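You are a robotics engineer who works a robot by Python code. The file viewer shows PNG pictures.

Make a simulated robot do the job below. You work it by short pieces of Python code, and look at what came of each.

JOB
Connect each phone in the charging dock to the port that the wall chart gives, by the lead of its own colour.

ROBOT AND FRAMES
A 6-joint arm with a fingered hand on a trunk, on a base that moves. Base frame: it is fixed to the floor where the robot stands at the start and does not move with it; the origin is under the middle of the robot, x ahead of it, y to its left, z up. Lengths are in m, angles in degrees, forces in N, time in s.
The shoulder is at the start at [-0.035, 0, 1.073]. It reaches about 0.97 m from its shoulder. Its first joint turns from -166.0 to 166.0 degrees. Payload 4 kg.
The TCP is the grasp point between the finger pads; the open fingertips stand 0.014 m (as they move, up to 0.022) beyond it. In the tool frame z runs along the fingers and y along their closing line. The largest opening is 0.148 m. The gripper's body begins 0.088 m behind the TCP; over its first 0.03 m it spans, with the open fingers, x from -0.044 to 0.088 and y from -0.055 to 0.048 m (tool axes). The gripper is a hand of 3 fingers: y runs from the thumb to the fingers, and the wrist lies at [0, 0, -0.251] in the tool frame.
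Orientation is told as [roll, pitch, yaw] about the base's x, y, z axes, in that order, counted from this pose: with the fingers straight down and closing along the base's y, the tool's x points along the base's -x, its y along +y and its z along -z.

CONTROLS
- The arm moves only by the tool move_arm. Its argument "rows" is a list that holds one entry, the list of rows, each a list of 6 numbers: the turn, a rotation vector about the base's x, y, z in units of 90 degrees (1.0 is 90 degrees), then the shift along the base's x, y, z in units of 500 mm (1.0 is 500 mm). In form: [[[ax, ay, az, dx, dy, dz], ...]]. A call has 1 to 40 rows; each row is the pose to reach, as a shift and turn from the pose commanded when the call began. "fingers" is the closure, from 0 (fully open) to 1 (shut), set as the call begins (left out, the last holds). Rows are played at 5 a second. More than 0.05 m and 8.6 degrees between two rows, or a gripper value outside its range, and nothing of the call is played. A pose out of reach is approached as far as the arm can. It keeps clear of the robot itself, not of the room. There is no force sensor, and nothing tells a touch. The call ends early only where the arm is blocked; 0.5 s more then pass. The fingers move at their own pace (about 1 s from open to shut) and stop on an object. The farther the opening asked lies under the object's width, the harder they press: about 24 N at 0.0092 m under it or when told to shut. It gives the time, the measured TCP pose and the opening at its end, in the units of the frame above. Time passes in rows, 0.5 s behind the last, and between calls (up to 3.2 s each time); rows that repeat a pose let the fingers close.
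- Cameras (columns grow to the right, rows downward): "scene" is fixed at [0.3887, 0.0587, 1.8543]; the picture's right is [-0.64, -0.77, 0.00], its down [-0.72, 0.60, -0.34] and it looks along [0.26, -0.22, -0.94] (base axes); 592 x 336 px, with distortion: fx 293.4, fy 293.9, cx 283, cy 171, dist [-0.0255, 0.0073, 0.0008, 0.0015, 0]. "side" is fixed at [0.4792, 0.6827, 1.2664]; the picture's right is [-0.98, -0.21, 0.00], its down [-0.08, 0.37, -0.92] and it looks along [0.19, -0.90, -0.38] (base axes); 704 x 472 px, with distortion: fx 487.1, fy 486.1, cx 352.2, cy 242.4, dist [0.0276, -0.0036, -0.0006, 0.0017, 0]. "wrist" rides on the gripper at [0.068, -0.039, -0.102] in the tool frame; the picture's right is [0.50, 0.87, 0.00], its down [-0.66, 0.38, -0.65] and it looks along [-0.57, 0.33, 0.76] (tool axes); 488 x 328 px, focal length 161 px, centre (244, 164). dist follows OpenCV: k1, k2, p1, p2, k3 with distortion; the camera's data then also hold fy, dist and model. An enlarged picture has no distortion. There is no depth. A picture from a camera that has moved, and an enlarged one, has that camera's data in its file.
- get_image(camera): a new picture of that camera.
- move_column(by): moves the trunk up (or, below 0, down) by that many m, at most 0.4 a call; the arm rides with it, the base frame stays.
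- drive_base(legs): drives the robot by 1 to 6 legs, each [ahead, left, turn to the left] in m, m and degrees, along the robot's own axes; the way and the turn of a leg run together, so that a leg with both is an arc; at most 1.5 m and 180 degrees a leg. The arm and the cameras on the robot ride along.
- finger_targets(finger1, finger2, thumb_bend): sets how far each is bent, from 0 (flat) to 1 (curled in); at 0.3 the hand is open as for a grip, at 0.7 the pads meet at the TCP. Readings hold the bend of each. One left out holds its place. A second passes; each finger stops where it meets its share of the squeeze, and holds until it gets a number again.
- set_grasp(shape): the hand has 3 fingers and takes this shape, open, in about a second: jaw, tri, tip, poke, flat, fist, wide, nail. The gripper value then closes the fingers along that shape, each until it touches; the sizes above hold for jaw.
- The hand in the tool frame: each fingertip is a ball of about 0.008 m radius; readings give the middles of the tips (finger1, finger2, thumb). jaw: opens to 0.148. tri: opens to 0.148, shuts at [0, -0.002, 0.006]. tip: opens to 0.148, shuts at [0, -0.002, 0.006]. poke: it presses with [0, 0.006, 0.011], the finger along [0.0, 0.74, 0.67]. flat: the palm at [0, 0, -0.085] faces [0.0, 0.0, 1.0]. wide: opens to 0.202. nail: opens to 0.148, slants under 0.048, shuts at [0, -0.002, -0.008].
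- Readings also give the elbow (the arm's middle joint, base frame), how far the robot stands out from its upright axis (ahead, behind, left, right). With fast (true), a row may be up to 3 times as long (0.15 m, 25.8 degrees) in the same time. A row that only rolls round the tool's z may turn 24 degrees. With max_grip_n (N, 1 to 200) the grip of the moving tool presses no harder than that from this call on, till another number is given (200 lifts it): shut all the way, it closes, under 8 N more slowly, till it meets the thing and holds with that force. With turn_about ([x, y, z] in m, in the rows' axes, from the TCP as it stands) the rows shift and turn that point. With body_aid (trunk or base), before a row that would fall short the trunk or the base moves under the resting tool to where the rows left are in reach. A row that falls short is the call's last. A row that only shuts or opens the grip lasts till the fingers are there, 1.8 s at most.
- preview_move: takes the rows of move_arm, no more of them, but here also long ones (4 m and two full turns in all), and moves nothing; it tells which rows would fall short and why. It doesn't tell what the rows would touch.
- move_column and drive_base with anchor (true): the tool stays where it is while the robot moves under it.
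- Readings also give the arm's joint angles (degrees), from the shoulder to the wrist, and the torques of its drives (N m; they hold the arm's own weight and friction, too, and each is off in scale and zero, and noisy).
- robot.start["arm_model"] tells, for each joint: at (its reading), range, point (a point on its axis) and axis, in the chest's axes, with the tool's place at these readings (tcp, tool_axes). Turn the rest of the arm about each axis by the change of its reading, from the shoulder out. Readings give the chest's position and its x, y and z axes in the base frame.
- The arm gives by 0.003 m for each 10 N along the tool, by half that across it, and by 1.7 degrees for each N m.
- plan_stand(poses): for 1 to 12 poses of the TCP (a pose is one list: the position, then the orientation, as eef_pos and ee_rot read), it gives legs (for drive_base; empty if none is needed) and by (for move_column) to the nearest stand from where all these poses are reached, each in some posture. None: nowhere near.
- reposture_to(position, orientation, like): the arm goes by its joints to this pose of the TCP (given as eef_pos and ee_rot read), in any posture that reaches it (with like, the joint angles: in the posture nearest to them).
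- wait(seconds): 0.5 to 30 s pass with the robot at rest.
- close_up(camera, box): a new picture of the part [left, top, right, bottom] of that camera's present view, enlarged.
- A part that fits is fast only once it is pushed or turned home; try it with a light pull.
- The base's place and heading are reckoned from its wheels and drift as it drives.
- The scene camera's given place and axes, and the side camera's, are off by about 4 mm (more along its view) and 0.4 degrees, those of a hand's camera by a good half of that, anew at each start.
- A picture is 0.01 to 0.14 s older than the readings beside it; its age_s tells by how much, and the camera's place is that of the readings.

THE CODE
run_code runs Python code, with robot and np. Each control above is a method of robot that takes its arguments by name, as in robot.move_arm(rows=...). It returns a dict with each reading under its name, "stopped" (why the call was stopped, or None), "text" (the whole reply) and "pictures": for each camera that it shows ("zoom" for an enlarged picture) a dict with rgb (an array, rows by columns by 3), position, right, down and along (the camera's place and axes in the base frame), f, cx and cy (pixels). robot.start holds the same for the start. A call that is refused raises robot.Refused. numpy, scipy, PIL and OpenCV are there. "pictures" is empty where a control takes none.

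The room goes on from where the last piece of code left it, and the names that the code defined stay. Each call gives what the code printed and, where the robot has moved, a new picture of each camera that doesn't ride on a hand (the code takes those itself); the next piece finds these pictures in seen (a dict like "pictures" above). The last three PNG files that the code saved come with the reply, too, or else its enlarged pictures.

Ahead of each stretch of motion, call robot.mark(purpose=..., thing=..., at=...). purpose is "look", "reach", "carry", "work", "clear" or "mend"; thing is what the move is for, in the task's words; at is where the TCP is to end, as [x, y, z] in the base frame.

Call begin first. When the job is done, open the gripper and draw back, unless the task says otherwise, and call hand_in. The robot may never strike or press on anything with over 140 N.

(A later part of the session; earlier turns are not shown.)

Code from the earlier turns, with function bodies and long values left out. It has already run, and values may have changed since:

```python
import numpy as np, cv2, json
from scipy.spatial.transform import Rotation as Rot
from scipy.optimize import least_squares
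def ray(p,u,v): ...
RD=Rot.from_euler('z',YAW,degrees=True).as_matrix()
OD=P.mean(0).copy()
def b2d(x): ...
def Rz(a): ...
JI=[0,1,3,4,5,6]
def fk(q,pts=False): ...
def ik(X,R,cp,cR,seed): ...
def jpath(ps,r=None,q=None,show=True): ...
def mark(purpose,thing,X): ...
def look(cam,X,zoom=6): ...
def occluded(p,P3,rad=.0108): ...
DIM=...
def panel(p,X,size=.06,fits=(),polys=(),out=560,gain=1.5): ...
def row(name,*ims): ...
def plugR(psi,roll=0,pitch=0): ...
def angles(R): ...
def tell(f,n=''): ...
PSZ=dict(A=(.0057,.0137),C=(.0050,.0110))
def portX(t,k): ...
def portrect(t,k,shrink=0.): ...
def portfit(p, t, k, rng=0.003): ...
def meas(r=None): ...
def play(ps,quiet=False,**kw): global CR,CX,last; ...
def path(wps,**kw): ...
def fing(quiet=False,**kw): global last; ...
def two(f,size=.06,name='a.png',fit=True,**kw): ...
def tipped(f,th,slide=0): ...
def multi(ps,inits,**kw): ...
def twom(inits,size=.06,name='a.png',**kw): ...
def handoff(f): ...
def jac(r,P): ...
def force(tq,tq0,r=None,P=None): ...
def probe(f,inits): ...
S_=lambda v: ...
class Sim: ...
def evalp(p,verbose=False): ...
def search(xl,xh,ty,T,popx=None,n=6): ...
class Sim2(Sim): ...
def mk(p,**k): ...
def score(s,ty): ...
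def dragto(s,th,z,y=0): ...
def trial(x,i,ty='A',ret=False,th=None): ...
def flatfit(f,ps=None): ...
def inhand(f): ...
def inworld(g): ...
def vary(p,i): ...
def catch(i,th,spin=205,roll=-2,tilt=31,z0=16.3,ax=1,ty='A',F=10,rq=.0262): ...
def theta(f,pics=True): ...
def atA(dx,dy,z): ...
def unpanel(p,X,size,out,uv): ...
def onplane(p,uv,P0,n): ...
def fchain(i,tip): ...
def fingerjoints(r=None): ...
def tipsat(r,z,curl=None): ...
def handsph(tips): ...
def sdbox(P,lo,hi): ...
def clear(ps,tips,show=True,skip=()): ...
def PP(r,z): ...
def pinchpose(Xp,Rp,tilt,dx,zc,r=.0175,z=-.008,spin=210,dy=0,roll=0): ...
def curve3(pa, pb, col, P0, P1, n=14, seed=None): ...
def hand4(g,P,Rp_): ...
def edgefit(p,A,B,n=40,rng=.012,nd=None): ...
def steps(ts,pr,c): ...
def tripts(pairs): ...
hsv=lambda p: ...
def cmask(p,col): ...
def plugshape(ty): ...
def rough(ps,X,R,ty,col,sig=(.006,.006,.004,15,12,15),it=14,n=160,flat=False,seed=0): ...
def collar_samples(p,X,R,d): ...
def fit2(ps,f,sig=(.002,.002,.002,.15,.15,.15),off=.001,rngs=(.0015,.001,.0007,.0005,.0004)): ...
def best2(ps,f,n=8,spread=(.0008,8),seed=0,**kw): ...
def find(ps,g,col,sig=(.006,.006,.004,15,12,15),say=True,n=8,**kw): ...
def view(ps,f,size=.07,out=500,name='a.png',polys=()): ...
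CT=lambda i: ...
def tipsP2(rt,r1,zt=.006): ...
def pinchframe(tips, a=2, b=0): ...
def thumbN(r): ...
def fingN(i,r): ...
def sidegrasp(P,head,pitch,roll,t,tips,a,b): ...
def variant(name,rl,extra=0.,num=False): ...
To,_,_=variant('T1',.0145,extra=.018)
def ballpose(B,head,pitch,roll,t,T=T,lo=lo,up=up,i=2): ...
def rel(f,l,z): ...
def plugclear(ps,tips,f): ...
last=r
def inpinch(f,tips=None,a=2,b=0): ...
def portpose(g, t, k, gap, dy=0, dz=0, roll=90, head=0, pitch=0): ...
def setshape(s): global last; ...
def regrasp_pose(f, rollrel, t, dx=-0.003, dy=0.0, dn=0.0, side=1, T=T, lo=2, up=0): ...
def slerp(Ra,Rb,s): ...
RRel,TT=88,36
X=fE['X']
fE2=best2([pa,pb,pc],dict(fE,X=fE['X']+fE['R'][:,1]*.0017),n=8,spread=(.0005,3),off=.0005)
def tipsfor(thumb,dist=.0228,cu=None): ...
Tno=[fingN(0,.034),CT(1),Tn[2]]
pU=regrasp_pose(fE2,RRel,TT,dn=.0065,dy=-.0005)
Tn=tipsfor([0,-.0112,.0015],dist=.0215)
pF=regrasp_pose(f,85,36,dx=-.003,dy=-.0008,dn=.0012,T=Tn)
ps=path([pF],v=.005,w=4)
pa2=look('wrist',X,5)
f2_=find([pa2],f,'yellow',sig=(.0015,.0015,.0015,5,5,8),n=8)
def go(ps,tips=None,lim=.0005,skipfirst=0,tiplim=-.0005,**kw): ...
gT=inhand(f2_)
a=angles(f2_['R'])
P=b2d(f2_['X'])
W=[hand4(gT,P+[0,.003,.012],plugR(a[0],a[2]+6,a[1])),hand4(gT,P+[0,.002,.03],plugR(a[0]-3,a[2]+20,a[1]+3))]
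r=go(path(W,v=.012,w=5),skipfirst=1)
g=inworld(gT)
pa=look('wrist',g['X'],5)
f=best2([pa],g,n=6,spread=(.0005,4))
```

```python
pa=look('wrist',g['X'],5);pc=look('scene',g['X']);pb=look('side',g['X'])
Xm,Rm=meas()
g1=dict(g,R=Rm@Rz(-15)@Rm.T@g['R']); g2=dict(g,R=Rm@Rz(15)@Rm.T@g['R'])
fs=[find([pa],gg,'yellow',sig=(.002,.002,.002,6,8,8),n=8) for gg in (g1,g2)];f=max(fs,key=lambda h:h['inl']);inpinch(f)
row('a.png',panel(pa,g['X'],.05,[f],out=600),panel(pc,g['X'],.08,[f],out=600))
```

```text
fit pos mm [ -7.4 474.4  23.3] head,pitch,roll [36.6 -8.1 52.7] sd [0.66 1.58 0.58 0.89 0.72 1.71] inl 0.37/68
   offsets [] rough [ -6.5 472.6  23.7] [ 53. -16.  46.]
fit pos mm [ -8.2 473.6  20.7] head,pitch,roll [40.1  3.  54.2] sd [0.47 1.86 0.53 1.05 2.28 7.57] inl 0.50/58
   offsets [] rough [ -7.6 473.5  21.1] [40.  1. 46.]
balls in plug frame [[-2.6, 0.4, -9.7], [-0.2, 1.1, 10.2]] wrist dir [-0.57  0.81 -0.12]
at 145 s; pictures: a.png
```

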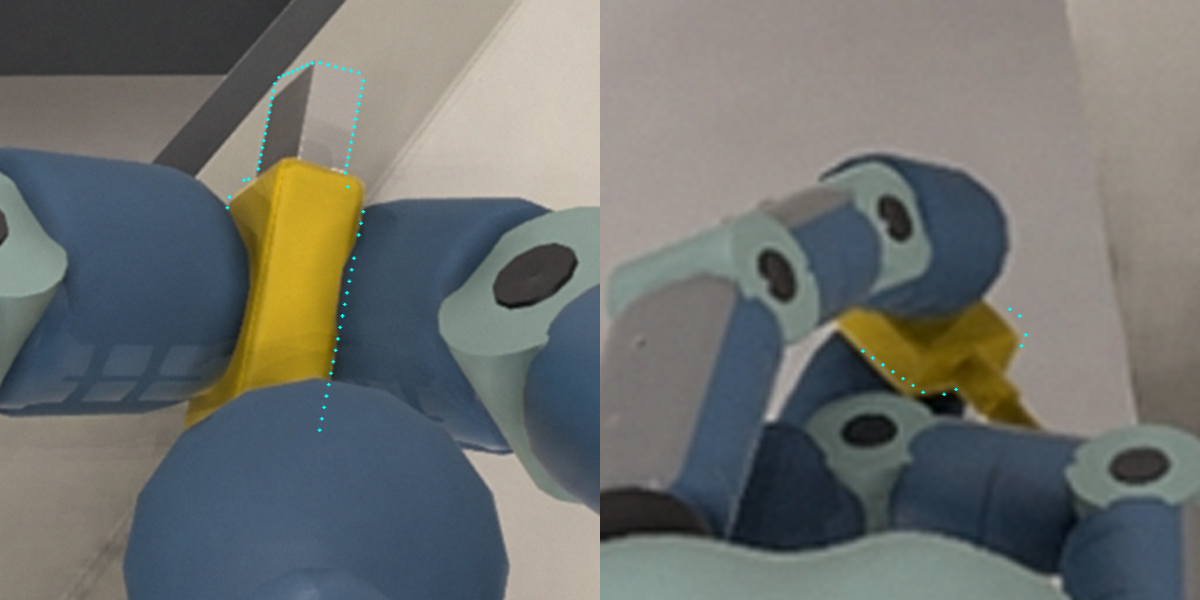

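```python
gT=inhand(f); tipsT=last['fingertips']
for gap in (0,-.009): clear([portpose(gT,'A',6,gap)],tipsT)
W=[hand4(gT,[-.03,.43,.06],plugR(40,72,0)),hand4(gT,[-.075,.27,.10],plugR(25,88,-12)),hand4(gT,[-.07,.06,.07],plugR(5,90,-8)),portpose(gT,'A',6,.022,dz=.012),portpose(gT,'A',6,.010)]
ps=path(W,v=.03,w=6.5,blend=.3);Q,_=jpath(ps);print(Q[::3].round(0))
mark('carry','yellow lead, large plug',W[-1][0])
r=go(ps); print(r['fingertips'])
g=inworld(gT); Xv=g['X']+g['R'][:,0]*.012
pa=look('wrist',Xv,5);pb=look('side',Xv)
f=find([pa,pb],g,'yellow',sig=(.002,.002,.002,6,6,6),n=8); inpinch(f)
row('a.png',panel(pa,Xv,.07,[f],[portrect('A',6)],out=700),panel(pb,Xv,.09,[f],[portrect('A',6)],out=700))
```

```text
table:19.0 f3L1@0 | table:5.1 nail3@0 | dock:6.9 f1L1@0 | dock:7.4 f1L2@0 | ph6:17.1 f1L1@0 | ph6:17.6 f1L2@0
table:19.0 f3L1@0 | table:5.1 nail3@0 | dock:-2.1 f1L1@0 | dock:-1.6 f1L2@0 | ph6:10.1 f1L1@0 | ph6:10.6 f1L2@0
n 22 end [ 27.  19. 109.   5.   6.  95.] min|j5| 6.0 maxstep [ 3.  5.  3. 10.  5.  8.] err 0.0
[[-23.  42.  75. -83.  41. 159.]
 [-18.  30.  83. -58.  30. 142.]
 [-11.  21.  90. -34.  31. 126.]
 [ -3.  15.  95. -16.  36. 113.]
 [  6.  11. 102. -13.  30. 113.]
 [ 15.  10. 107.  -9.  25. 110.]
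 [ 24.  14. 110.  -3.  13. 104.]
 [ 27.  19. 109.   5.   6.  95.]]
table:19.0 f3L1@21 | table:5.1 nail3@21 | dock:16.9 f1L1@21 | dock:17.4 f1L2@21 | ph6:26.0 f1L1@21 | ph6:26.5 f1L2@21
n 22 end [ 27.  19. 109.   5.   6.  95.] min|j5| 6.0 maxstep [ 3.  5.  3. 10.  5.  8.] err 0.0
t 149.5  D [-36.6 -24.7  20.1] read-cmd [ 0.6 -0.1 -1. ] [-0.1  0.2  0.1] bend [0.72, 1.0, 0.66] tips [[17.3, -9.9, -46.1], [-0.5, -15.2, 3.5]] 
  q [27.3, 19.5, 0.0, 108.6, 3.3, 6.0, 97.2] tq [1.56, -18.85, -0.12, -6.22, -0.06, -0.7, 0.05]
[[0.0015, 0.0039, 0.0053], [0.0173, -0.0099, -0.0461], [-0.0005, -0.0152, 0.0035]]
fit pos mm [-31.1 -20.6  16.6] head,pitch,roll [-12.9 -13.5  92.1] sd [0.42 0.85 0.33 0.47 0.53 0.73] inl 0.80/85
   offsets [[-0.1, 0.3, -0.7]] rough [-31.1 -20.2  17.4] [-13.  -6.  83.]
balls in plug frame [[-2.8, -0.4, -10.0], [-0.1, 0.3, 9.1]] wrist dir [-0.75  0.66 -0.01]
at 150 s; pictures: scene, side, a.png
```

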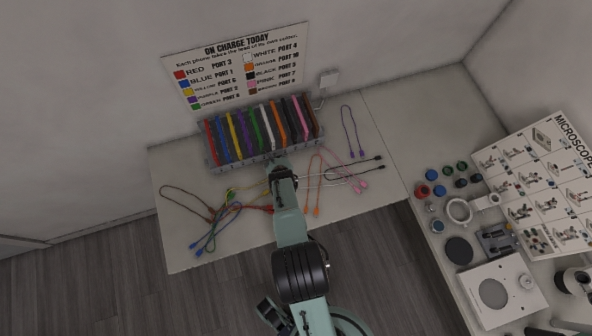

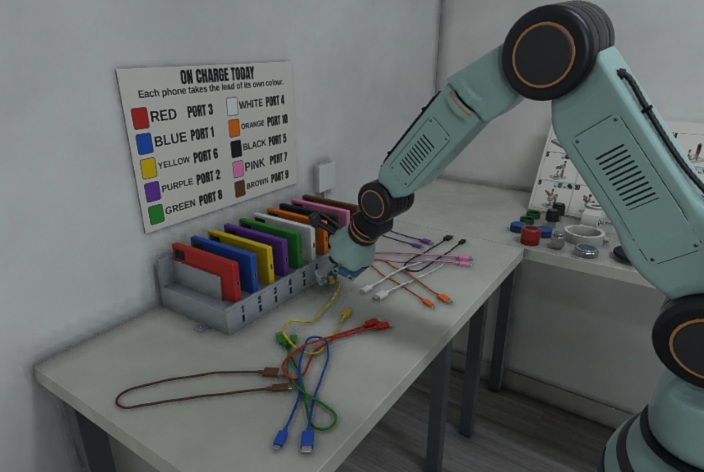

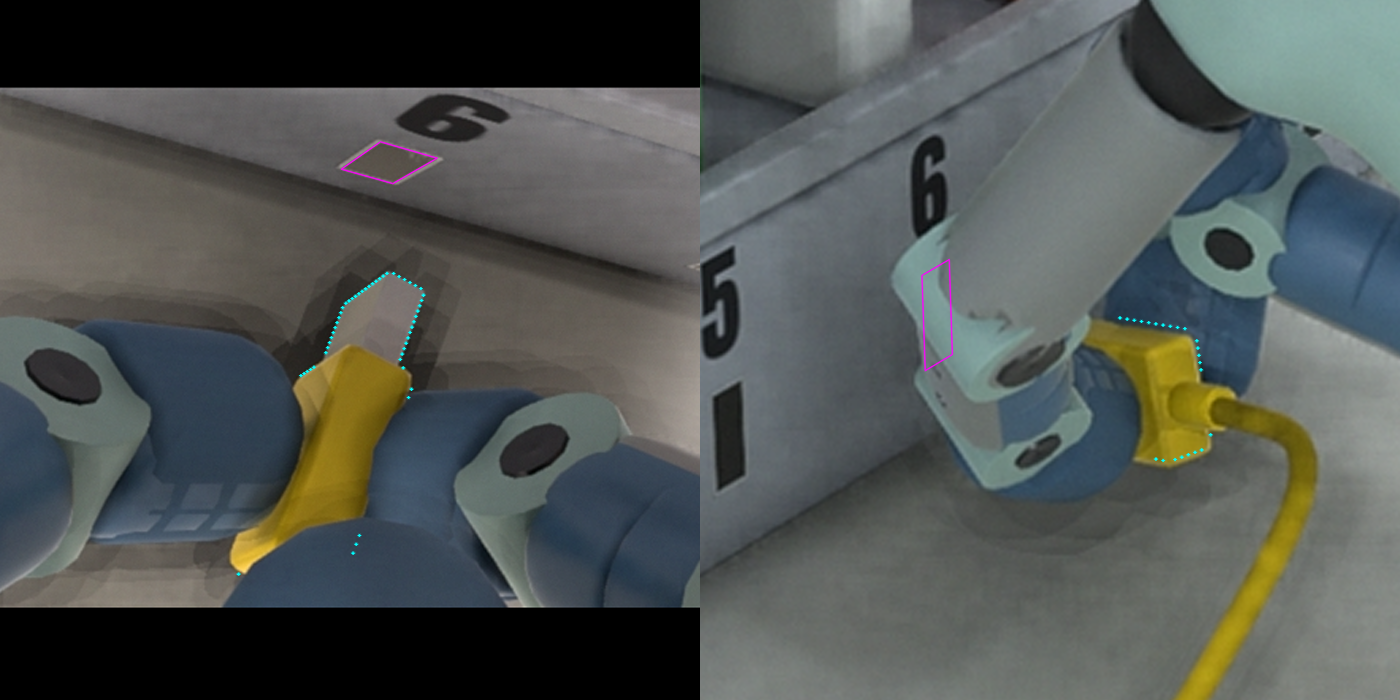

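```python
gT=inhand(f); tipsT=last['fingertips']
for gap in (0,-.009): clear([portpose(gT,'A',6,gap)],tipsT)
pT=portpose(gT,'A',6,.007)
ps=path([pT],v=.01,w=2.5);Q,_=jpath(ps);print(Q.round(0))
```

```text
table:15.3 f2L0@0 | table:5.1 nail1@0 | dock:8.9 f1L1@0 | dock:9.4 f1L2@0 | ph6:17.3 f1L1@0 | ph6:17.8 f1L2@0
table:15.3 f2L0@0 | table:5.1 nail1@0 | dock:-0.1 f1L1@0 | dock:0.4 f1L2@0 | ph6:9.4 f1L1@0 | ph6:9.9 f1L2@0
n 10 end [ 31.  20. 118. 151.  20. -64.] min|j5| 2.0 maxstep [ 1.  0.  1. 72.  3. 73.] err 0.0
[[ 28.  19. 109.   9.   5.  92.]
 [ 28.  19. 110.  28.   3.  71.]
 [ 28.  19. 112. 100.   2.  -2.]
 [ 29.  19. 113. 135.   5. -39.]
 [ 29.  19. 114. 144.   8. -50.]
 [ 30.  19. 115. 148.  11. -56.]
 [ 30.  19. 116. 150.  14. -59.]
 [ 31.  20. 117. 150.  17. -62.]
 [ 31.  20. 118. 151.  20. -63.]
 [ 31.  20. 118. 151.  20. -64.]]
at 150 s; pictures: none, as the robot has not moved
```

```python
def chest(r=None):
    r=r or last;return np.array(r['chest position']),np.array(r['chest axes']).T
def qnow(): return np.array(last['joint angles'])[JI]
def FK(q):
    cp,cR=chest();X,R=fk(q);return cp+cR@X,cR@R
def branches(pose,q):
    cp,cR=chest();q1,e=ik(pose[0],pose[1],cp,cR,q);out=[]
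    for s in (0,1):
        b=q1.copy()
        if s: b[3]+=180;b[4]*=-1;b[5]+=180
        b[3]=(b[3]+180)%360-180;b[5]=(b[5]+180)%360-180
        b,e=ik(pose[0],pose[1],cp,cR,b)
        if e<.5 and abs(b[3])<162 and abs(b[5])<170 and abs(b[4])<113: out.append(b)
    return sorted(out,key=lambda b:np.abs(b-q).sum())
def wristpath(ps,q=None,qend=None):
    # keep the positions of ps, but let the wrist joints run evenly from q to the nearest solution of the last pose
    cp,cR=chest();X0,R0c=meas();q=ik(X0,R0c,cp,cR,qnow())[0] if q is None else q
    qe=branches(ps[-1],q)[0] if qend is None else qend
    Rs=[R0c]+[p[1] for p in ps];Xs=[X0]+[p[0] for p in ps]
    s=np.cumsum([np.linalg.norm(Xs[i+1]-Xs[i])/.005+Rot.from_matrix(Rs[i+1]@Rs[i].T).magnitude()/.02 for i in range(len(ps))]);s/=s[-1]
    out=[];Q=[];a=q[:3].copy()
    for (X,R),u in zip(ps,s):
        w=q[3:]+(qe[3:]-q[3:])*u
        a=least_squares(lambda z:(FK(np.r_[z,w])[0]-X)*1e3,a).x;out.append((X,FK(np.r_[a,w])[1]));Q.append(np.r_[a,w])
    out[-1]=ps[-1];return out,np.array(Q)
def go(ps,tips=None,lim=.0005,skipfirst=0,tiplim=-.0005,Q=None,skip=(),**kw):
    b=clear(ps[skipfirst:],tips or last['fingertips'],skip=skip);E=[0]
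    if Q is None: Q,E=jpath(ps)
    bad=[(k,v) for k,v in b.items() if v[0]<(tiplim if k.endswith('tip') else lim)]
    lo_=np.array([-164,-84,5,-162,-113,-170]);hi_=np.array([164,118,146,162,113,170])
    if bad or max(E)>.5 or (Q<lo_).any() or (Q>hi_).any() or np.abs(np.diff(np.vstack([qnow(),Q]),axis=0)).max()>26: raise RuntimeError(f'not played {bad} {Q.min(0).round()} {Q.max(0).round()}')
    return play(ps,**kw)
ps2,Q=wristpath(ps);print(Q.round(0));print([angles(inw)[0].round(1) for inw in [p[1]@gT['R'] for p in ps2]])
r=go(ps2,Q=Q);print(r['fingertips'])
g=inworld(gT); Xv=g['X']+g['R'][:,0]*.012
pa=look('wrist',Xv,6);pb=look('side',Xv)
f=best2([pa,pb],g,n=8,spread=(.0005,3));tell(f); inpinch(f)
row('a.png',panel(pa,Xv,.06,[f],[portrect('A',6)],out=700),panel(pb,Xv,.08,[f],[portrect('A',6)],out=700))
```

```text
[[ 27.  19. 109.   4.   5.  96.]
 [ 27.  19. 110.   1.   2.  98.]
 [ 27.  19. 112.  -3.  -1. 100.]
 [ 27.  19. 113.  -8.  -4. 103.]
 [ 28.  19. 114. -12.  -7. 106.]
 [ 28.  19. 115. -16. -11. 108.]
 [ 29.  19. 116. -21. -14. 111.]
 [ 30.  20. 117. -25. -17. 114.]
 [ 31.  20. 118. -28. -20. 116.]
 [ 31.  20. 118. -29. -20. 116.]]
[np.float64(-12.7), np.float64(-11.8), np.float64(-10.4), np.float64(-8.9), np.float64(-7.2), np.float64(-5.5), np.float64(-3.7), np.float64(-1.8), np.float64(-0.5), np.float64(0.0)]
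table:15.3 f2L0@9 | table:2.7 nail1@0 | dock:15.9 f1L1@9 | dock:16.4 f1L2@9 | ph6:23.8 f1L1@9 | ph6:24.3 f1L2@9
t 152.2  D [-32.6 -26.2  20.6] read-cmd [-0.5  0.8 -0.7] [ 0.2 -0.  -0. ] bend [0.72, 1.0, 0.66] tips [[17.3, -9.9, -46.1], [-0.5, -15.2, 3.5]] 
  q [31.1, 20.1, 0.0, 117.8, -29.4, -20.2, 116.6] tq [1.34, -17.89, -0.67, -5.55, 0.25, -0.66, -0.01]
[[0.0026, 0.0038, 0.0041], [0.0173, -0.0099, -0.0461], [-0.0005, -0.0152, 0.0035]]
 pos mm [-28.  -20.8  18. ] head,pitch,roll [-1.5 -0.2 89.8] sd [0.46 0.91 0.32 0.4  0.38 0.48] inl 0.82/94
balls in plug frame [[-2.6, -0.4, -9.7], [0.4, 1.9, 9.2]] wrist dir [-0.76  0.65  0.01]
at 152 s; pictures: scene, side, a.png
```

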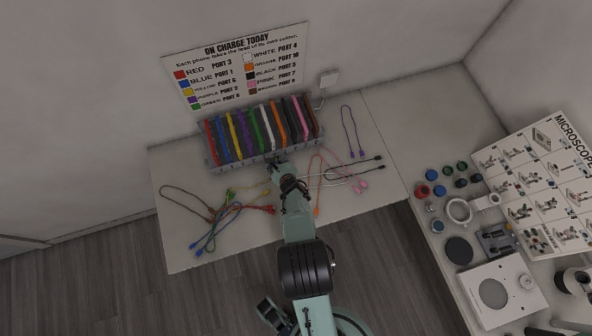

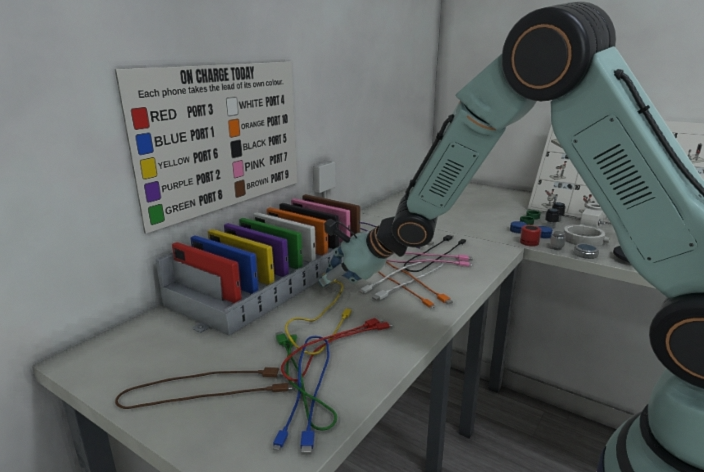

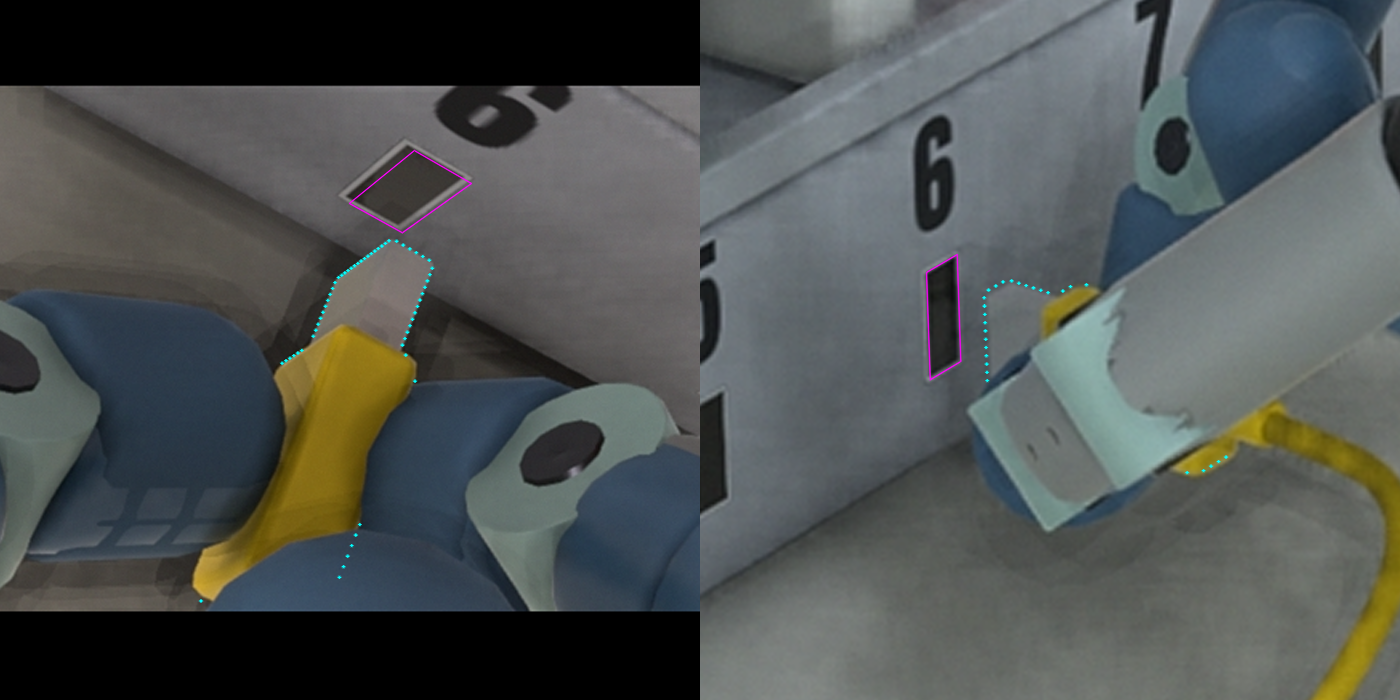

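```python
def reg(p,t,k,rng=.003):
    pf=portfit(p,t,k,rng)
    if pf is None or pf[1]<1.5: print('  port not seen in',p['cam'],pf and round(pf[1],2)); return p,None
    P=portX(t,k);o,d=ray(p,*pf[0]);sh=P-(o+d*((P-o)@d));q=dict(p);q['position']=p['position']+sh
    return q,sh
def tiprel(f,k):
    d=DIM[f['ty']];P=f['X']+f['R'][:,0]*(d[0]/2+d[3]);return (P-portX(f['ty'],k))@RD
def aim(g,k,col=None,cams=('wrist','side'),n=6,show=True,size=(.06,.08),shifts=None):
    t=g['ty'];Xv=(g['X']+portX(t,k))/2+g['R'][:,0]*.002;ps=[];sh={}
    for c in cams:
        p=look(c,Xv,5.5 if c=='wrist' else 6);q,s=reg(p,t,k)
        if s is None and shifts and shifts.get(c) is not None: q=dict(p,position=p['position']+shifts[c]);s=shifts[c]
        ps.append(q);sh[c]=s
    g=dict(g,X=g['X']+(sh['wrist'] if sh.get('wrist') is not None else 0))
    if col: g=rough(ps,g['X'],g['R'],t,col,(.002,.002,.002,6,6,6))
    f=best2(ps,g,n=n,spread=(.0005,3),off=.00015);tell(f)
    print('tip-port',(tiprel(f,k)*1e3).round(2),'shifts',{c:None if s is None else (s@RD*1e3).round(1).tolist() for c,s in sh.items()})
    if show: row('a.png',*[panel(p,Xv,s_,[f],[portrect(t,k)],out=600) for p,s_ in zip(ps,size)])
    f['sh']=sh;f['ps']=ps;return f
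fa=aim(f,6); print(PSZ)
```

```text
pos mm [-27.8 -22.   17. ] head,pitch,roll [-1.1 -0.  90.3] sd [0.15 0.28 0.18 0.36 0.5  0.54] inl 0.89/82
tip-port [-7.28 -1.35 -1.05] shifts {'wrist': [-0.3, -0.7, 0.0], 'side': [-0.2, -0.1, -0.2]}
{'A': (0.0057, 0.0137), 'C': (0.005, 0.011)}
at 152 s; pictures: a.png
```

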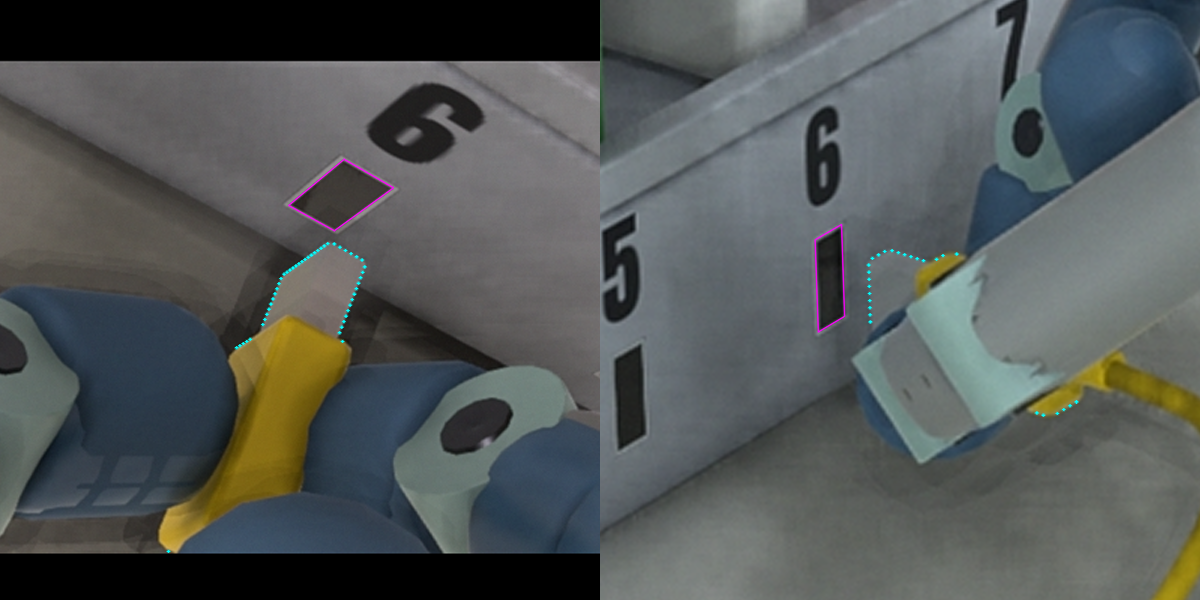

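```python
def shift(d,**kw):
    X0,R0c=meas();return go([(X0+RD@np.array(d),R0c)],Q=qnow()[None],**kw)
mark('work','yellow lead, large plug into port 6',portpose(gT,'A',6,-.009)[0])
r=shift([.0058,.0013,.0009]);tq0=r['joint torques']
fa=aim(dict(fa,X=fa['X']+RD@np.array([.0058,.0013,.0009])-fa['sh']['wrist']),6,shifts=fa['sh'])
```

```text
table:16.2 f2L0@0 | table:6.3 nail3@0 | dock:10.1 f1L1@0 | dock:10.6 f1L2@0 | ph6:17.8 f1L1@0 | ph6:18.3 f1L2@0
t 152.9  D [-26.8 -24.9  21.5] read-cmd [ 0.6  0.5 -0.7] [ 0.2 -0.  -0.3] bend [0.72, 1.0, 0.66] tips [[17.3, -9.9, -46.1], [-0.5, -15.2, 3.5]] 
  q [30.7, 20.5, 0.0, 116.5, -29.7, -19.3, 117.1] tq [1.51, -17.19, -0.57, -6.01, 0.22, -0.55, 0.01]
 pos mm [-21.8 -19.8  18.3] head,pitch,roll [-1.7 -0.8 90.1] sd [0.16 0.29 0.16 0.38 0.46 0.6 ] inl 0.76/93
tip-port [-1.33  0.66  0.07] shifts {'wrist': [0.1, -0.0, 0.1], 'side': [-0.2, -0.2, 0.1]}
at 153 s; pictures: scene, side, a.png
```

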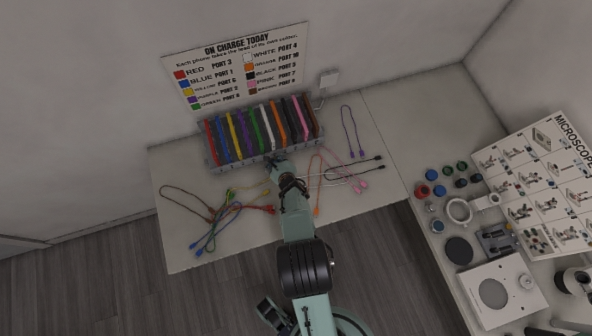

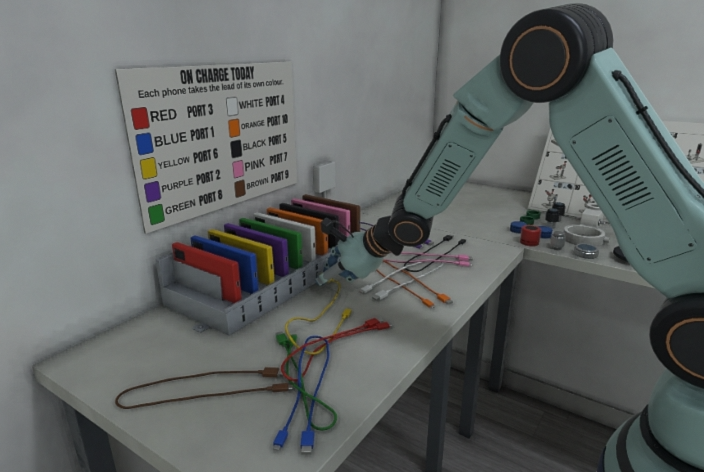

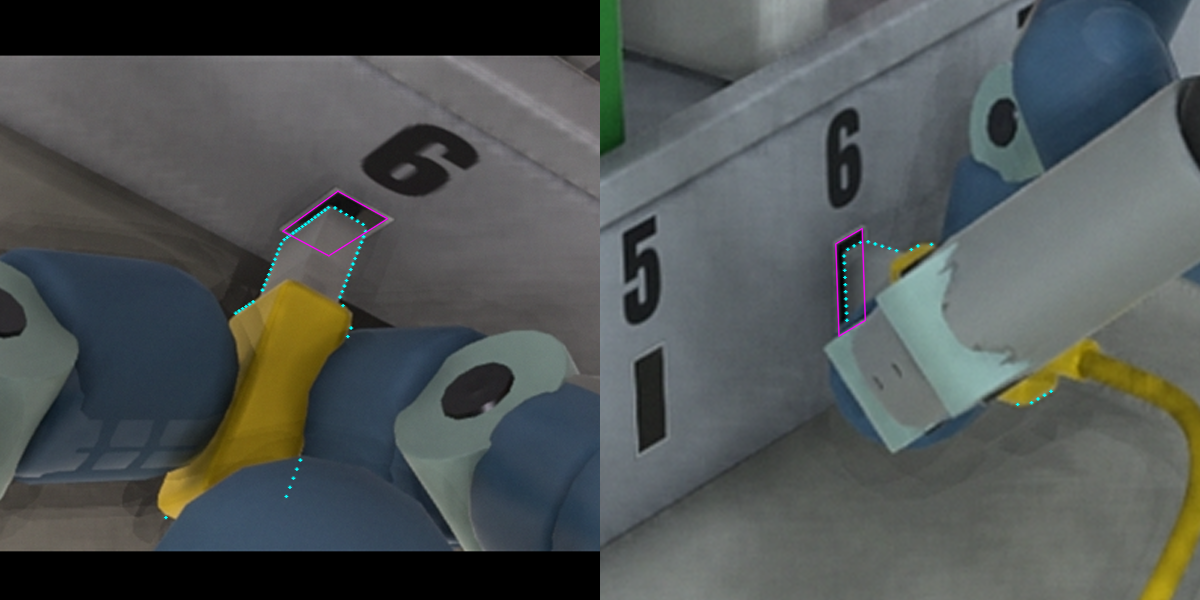

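```python
def F_(): return (force(last['joint torques'],tq0,P=meas()[0])@RD).round(1)
r=shift([.0043,-.0005,0]);print('F',F_(),r['fingertips'])
fa=aim(dict(fa,X=fa['X']+RD@np.array([.004,-.0005,0])),6,shifts=fa['sh'])
```

```text
table:16.2 f2L0@0 | table:6.3 nail3@0 | dock:6.1 f1L1@0 | dock:6.6 f1L2@0 | ph6:14.2 f1L1@0 | ph6:14.7 f1L2@0
t 153.5  D [-22.5 -25.4  21.5] read-cmd [-1.1  0.9  0.3] [ 0.2 -0.1  0. ] bend [0.72, 1.0, 0.66] tips [[17.3, -9.9, -46.1], [-0.5, -15.2, 3.5]] 
  q [30.8, 20.8, 0.0, 115.8, -30.5, -19.0, 117.9] tq [2.03, -18.99, -0.6, -6.04, 0.23, -0.94, 0.13]
F [ 2.8 -0.7 -3.9] [[0.0015, 0.0044, 0.0041], [0.0173, -0.0099, -0.0461], [-0.0005, -0.0152, 0.0035]]
 pos mm [-20.  -20.   19.2] head,pitch,roll [-2.   0.  90.4] sd [0.27 0.32 0.17 0.45 0.56 0.84] inl 0.68/81
tip-port [0.53 0.29 1.18] shifts {'wrist': [-0.7, -0.6, -0.1], 'side': [-0.2, -0.2, 0.0]}
at 154 s; pictures: scene, side, a.png
```

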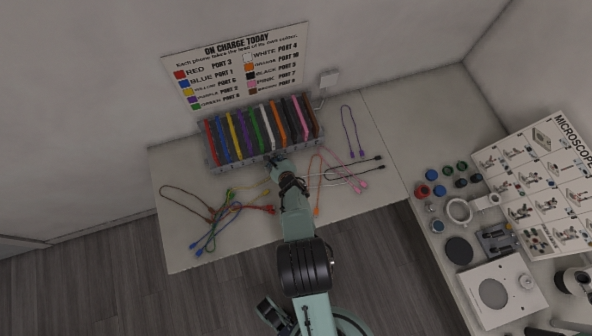

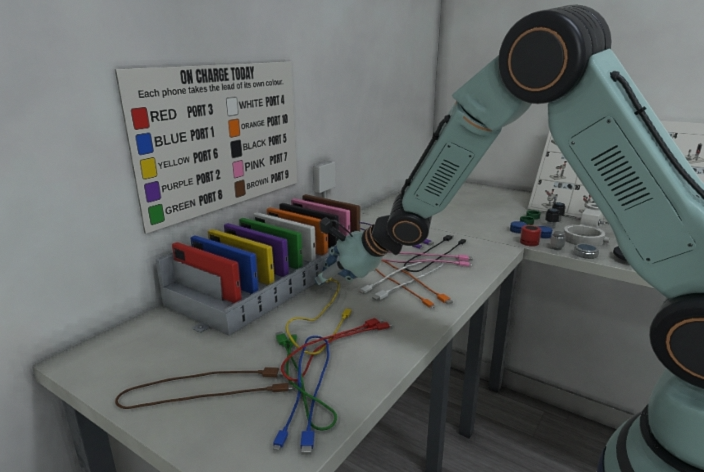

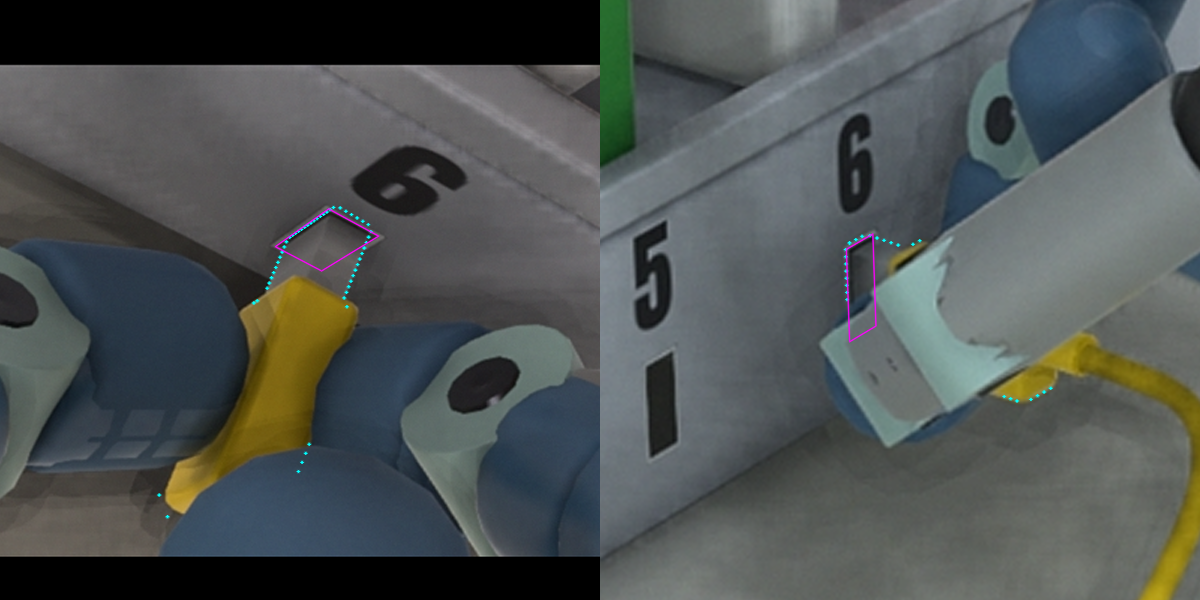

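```python
_occ0=occluded
XFACE=[None]
def occluded(p,P3,rad=.0108):
    o=_occ0(p,P3,rad)
    if XFACE[0] is not None: o=o|(((P3-OD)@RD)[:,0]>XFACE[0]-.0025)
    return o
def depth(g,k,shifts,show=True):
    t=g['ty'];XFACE[0]=b2d(portX(t,k))[0];Xv=(g['X']+portX(t,k))/2;ps=[]
    for c in ('wrist','side'):
        p=look(c,Xv,5.5 if c=='wrist' else 6)
        if shifts.get(c) is not None and c=='side': p=dict(p,position=p['position']+shifts[c])
        ps.append(p)
    f=best2(ps,g,n=8,spread=(.001,2),off=.0008,sig=(.002,.002,.002,.04,.04,.04));XFACE[0]=None
    fs=dict(f,X=f['X']+f['O'][1]);print('tip-port wrist',(tiprel(f,k)*1e3).round(1),'side',(tiprel(fs,k)*1e3).round(1),angles(f['R']).round(1),'inl',round(f['inl'],2))
    if show: row('a.png',panel(ps[0],Xv,.06,[f],[portrect(t,k)],out=600),panel(ps[1],Xv,.07,[fs],[portrect(t,k)],out=600))
    return f
r=shift([.004,-.0003,-.0003]);print('F',F_(),r['fingertips'])
fd=depth(inworld(gT),6,fa['sh'])
```

```text
table:15.9 f2L0@0 | table:6.0 nail3@0 | dock:2.1 f1L1@0 | dock:2.6 f1L2@0 | ph6:10.8 f1L1@0 | ph6:11.3 f1L2@0
t 154.3  D [-18.5 -25.7  21.2] read-cmd [-2.1 -0.5 -0.3] [ 0.2 -0.  -0.1] bend [0.73, 1.0, 0.65] tips [[17.3, -9.9, -46.1], [0.6, -15.7, 2.9]] 
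  q [30.8, 21.1, 0.0, 115.2, -31.0, -18.7, 118.4] tq [2.31, -18.53, -0.89, -6.39, 0.19, -1.03, 0.1]
F [ 1.1 -0.6 -2.9] [[-0.0008, 0.0045, 0.0026], [0.0173, -0.0099, -0.0461], [0.0006, -0.0157, 0.0029]]
tip-port wrist [ 4.   0.2 -1. ] side [ 3.7 -0.1 -1. ] [ 0.7 -1.1 88.2] inl 0.64
at 154 s; pictures: scene, side, a.png
```

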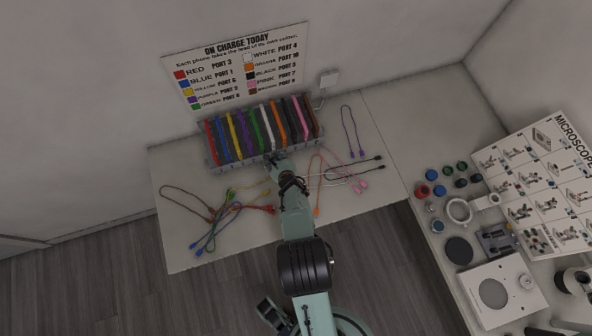

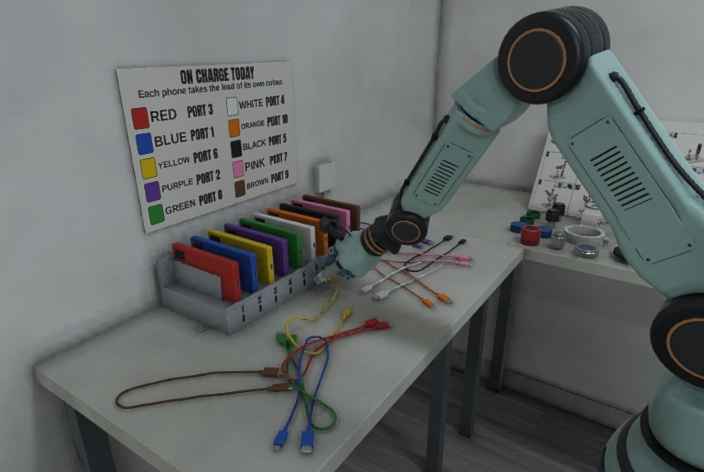

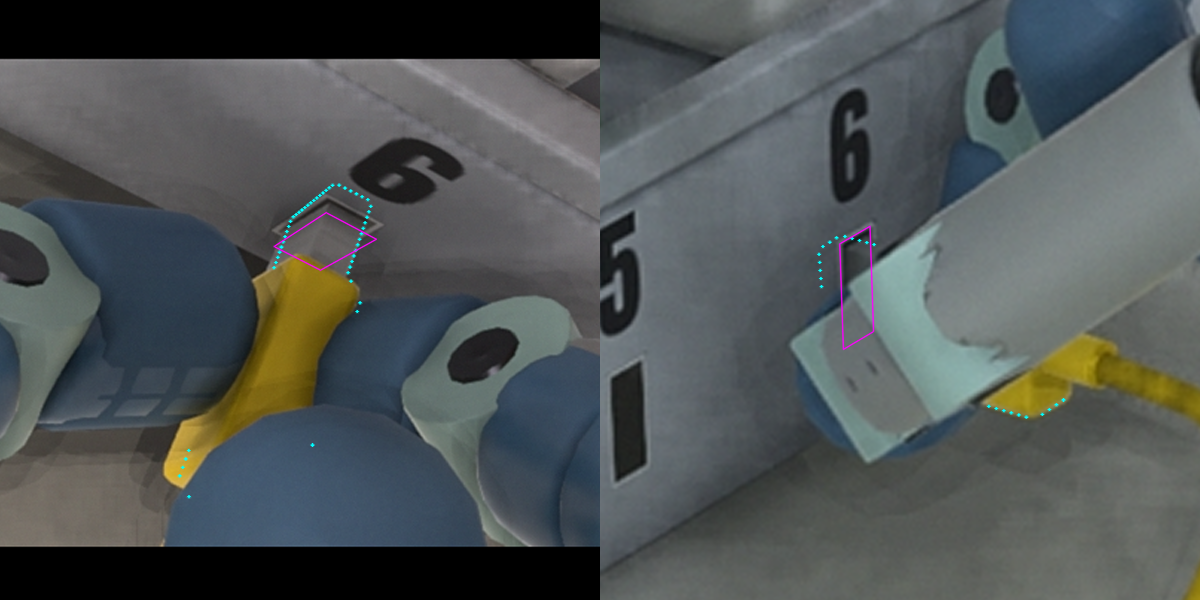

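```python
r=shift([.003,0,0],lim=-.003,tiplim=-.003);print('F',F_(),r['fingertips'])
fd=depth(dict(fd,X=fd['X']+RD@np.array([.001,0,0])),6,fa['sh'])
```

```text
table:15.9 f2L0@0 | table:5.3 nail1@0 | dock:0.6 f1L1@0 | dock:-0.0 nail3@0 | ph6:9.2 f1L1@0 | ph6:9.7 f1L2@0
t 154.8  D [-15.5 -25.7  21.2] read-cmd [-2.   0.  -1.2] [ 0.2 -0.  -0.1] bend [0.74, 1.0, 0.65] tips [[17.3, -9.9, -46.1], [0.6, -15.7, 2.9]] 
  q [30.8, 21.4, 0.0, 114.7, -31.2, -18.6, 118.7] tq [2.19, -17.79, -0.57, -7.64, 0.29, -1.01, 0.06]
F [-3.3  0.6 -0.4] [[-0.0026, 0.0036, 0.0021], [0.0173, -0.0099, -0.0461], [0.0006, -0.0157, 0.0029]]
tip-port wrist [5.5 1.1 0.4] side [5.5 1.1 0.4] [-1.7  1.3 93.4] inl 0.63
at 155 s; pictures: scene, side, a.png
```

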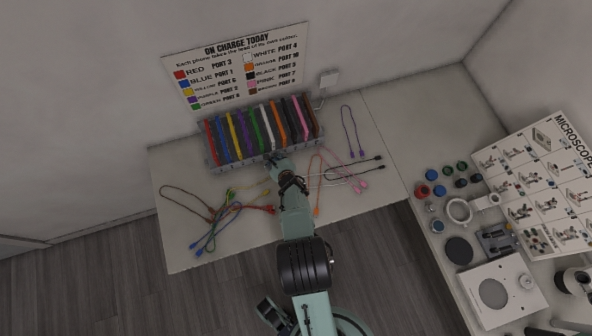

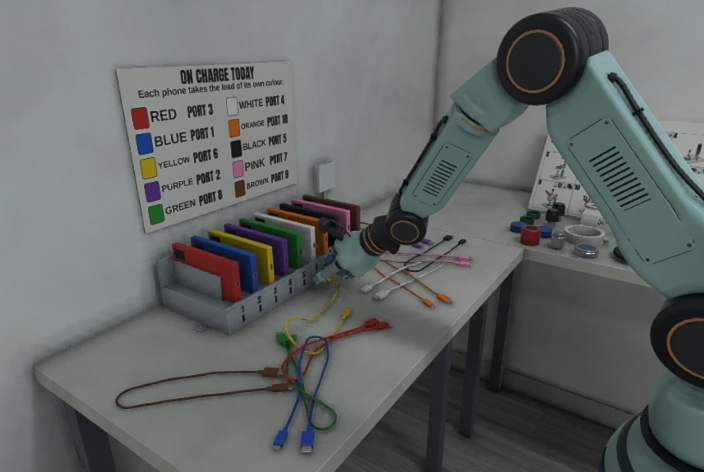

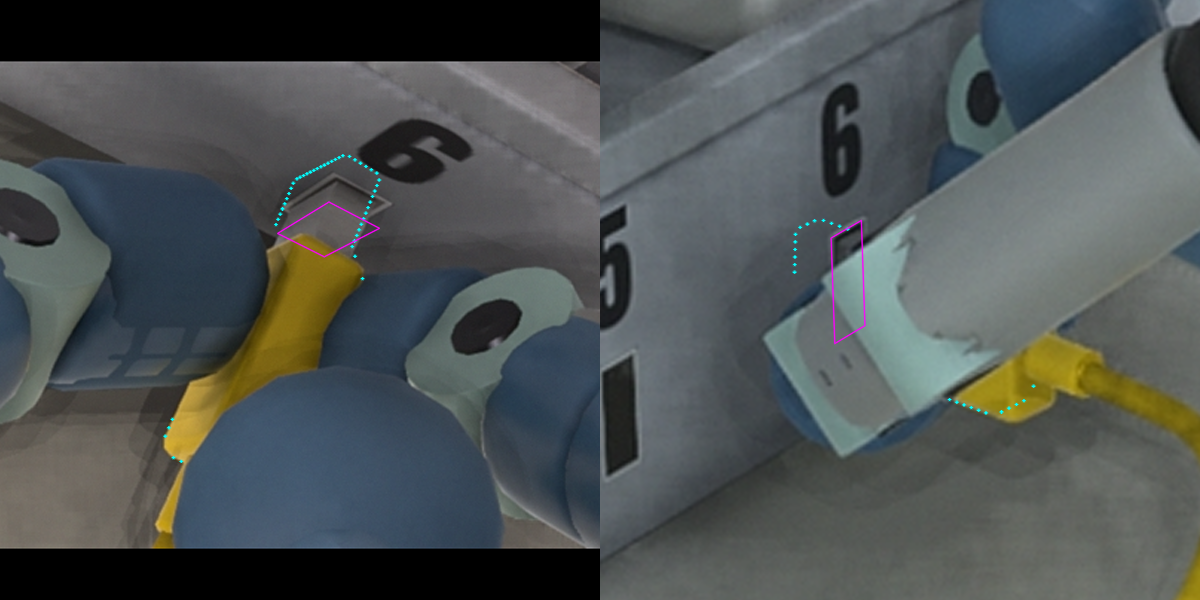

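```python
XFACE[0]=0.
Xv=portX('A',6)-RD[:,0]*.012
pa=look('wrist',Xv,6);pb=look('side',Xv);pa,s=reg(pa,'A',6,.005);print(s@RD*1e3 if s is not None else None);pb=dict(pb,position=pb['position']+fa['sh']['side'])
g=dict(fd,X=portX('A',6)-RD[:,0]*.0185,R=plugR(-5,90,0))
f=find([pa,pb],g,'yellow',sig=(.002,.002,.002,6,6,6),n=10,off=.0005);XFACE[0]=None;print(tiprel(f,6)*1e3)
inpinch(dict(f,X=f['X']-s))
row('a.png',panel(pa,Xv,.045,[f],[portrect('A',6)],out=750),panel(pb,Xv,.06,[f],[portrect('A',6)],out=750))
```

```text
port not seen in wrist None
None
fit pos mm [-16.3 -21.6  16.4] head,pitch,roll [ 4.8  6.6 89.1] sd [0.37 0.73 0.25 3.87 2.49 2.29] inl 0.63/35
   offsets [[0.1, 0.1, -0.0]] rough [-15.6 -20.3  17.3] [ 4.  6. 95.]
[4.0321 1.1191 0.7128]
Traceback (most recent call last):
  File "code142", line 6, in <module>
    inpinch(dict(f,X=f['X']-s))
                     ~~~~~~^~
TypeError: unsupported operand type(s) for -: 'float' and 'NoneType'
at 155 s; pictures: 446_zoom.png, 447_zoom.png
```

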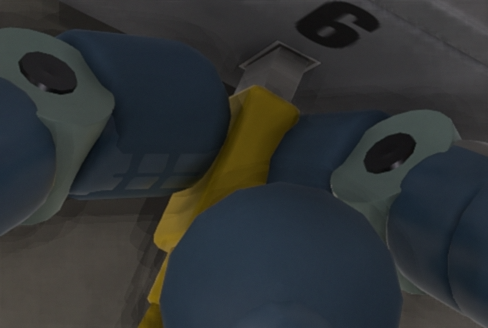

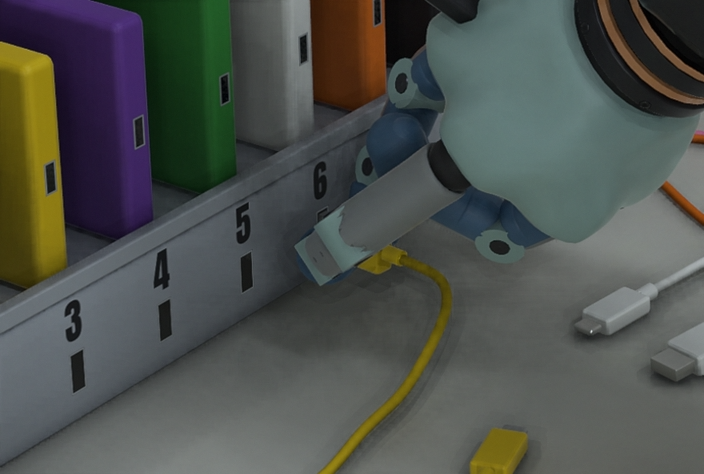

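```python
XFACE[0]=None
Xv=portX('A',6)-RD[:,0]*.010
pa=look('wrist',Xv,6)
im=panel(pa,Xv,.04,out=900,gain=2.4);im2=panel(pb,Xv,.05,out=900,gain=2.0)
row('a.png',im,im2)
```

```text
at 155 s; pictures: a.png
```

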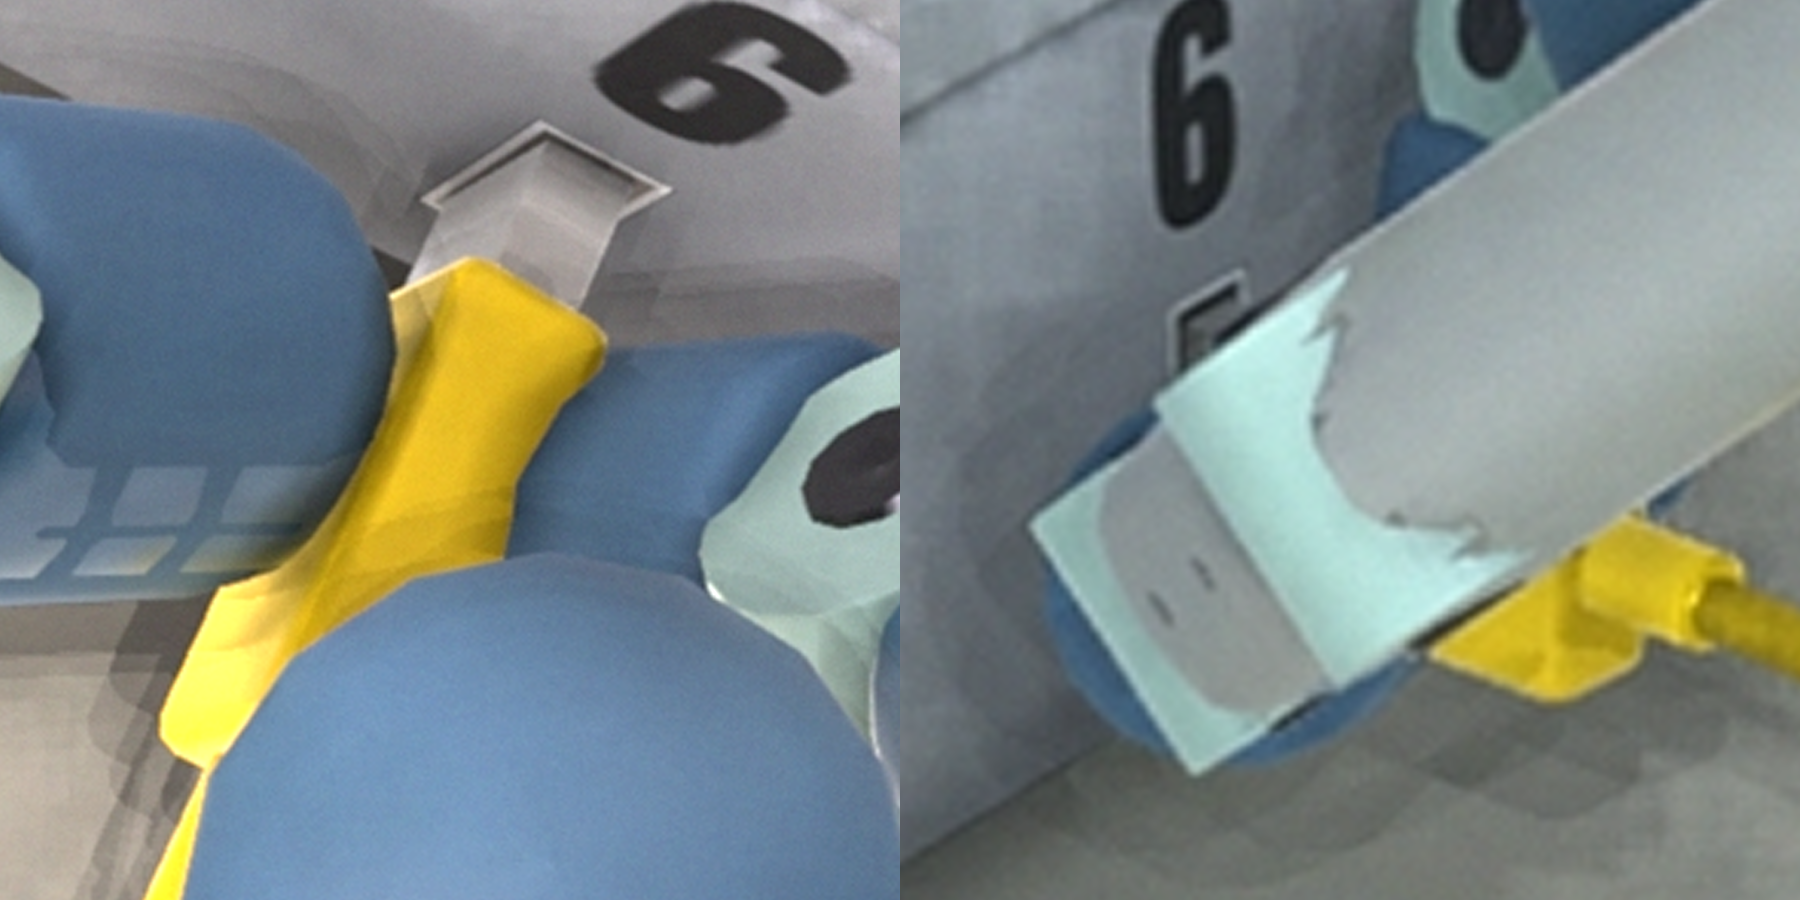

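```python
X0,R0c=meas()
r=go([(X0+RD@np.array([-d,0,0]),R0c) for d in (.002,.004,.006,.007)],Q=qnow()[None],lim=-.003,tiplim=-.003);print('F',F_(),r['fingertips'])
pa=look('wrist',Xv,6);pb=look('side',Xv)
row('a.png',panel(pa,Xv,.045,out=700,gain=2.2),panel(pb,Xv,.06,out=700,gain=2.0))
```

```text
table:15.9 f2L0@0 | table:4.2 nail1@0 | dock:3.7 f1L1@0 | dock:2.0 nail3@0 | ph6:12.0 f1L1@0 | ph6:12.5 f1L2@0
t 155.9  D [-22.5 -25.7  21.2] read-cmd [ 0.4  0.  -0.6] [ 0.2 -0.1 -0.3] bend [0.73, 1.0, 0.65] tips [[17.3, -9.9, -46.1], [0.6, -15.7, 2.9]] 
  q [30.8, 21.0, 0.0, 115.8, -30.2, -19.2, 117.7] tq [1.79, -18.21, -0.61, -5.55, 0.12, -0.65, 0.05]
F [ 3.1 -0.9 -2.5] [[-0.0018, 0.004, 0.0024], [0.0173, -0.0099, -0.0461], [0.0006, -0.0157, 0.0029]]
at 156 s; pictures: scene, side, a.png
```

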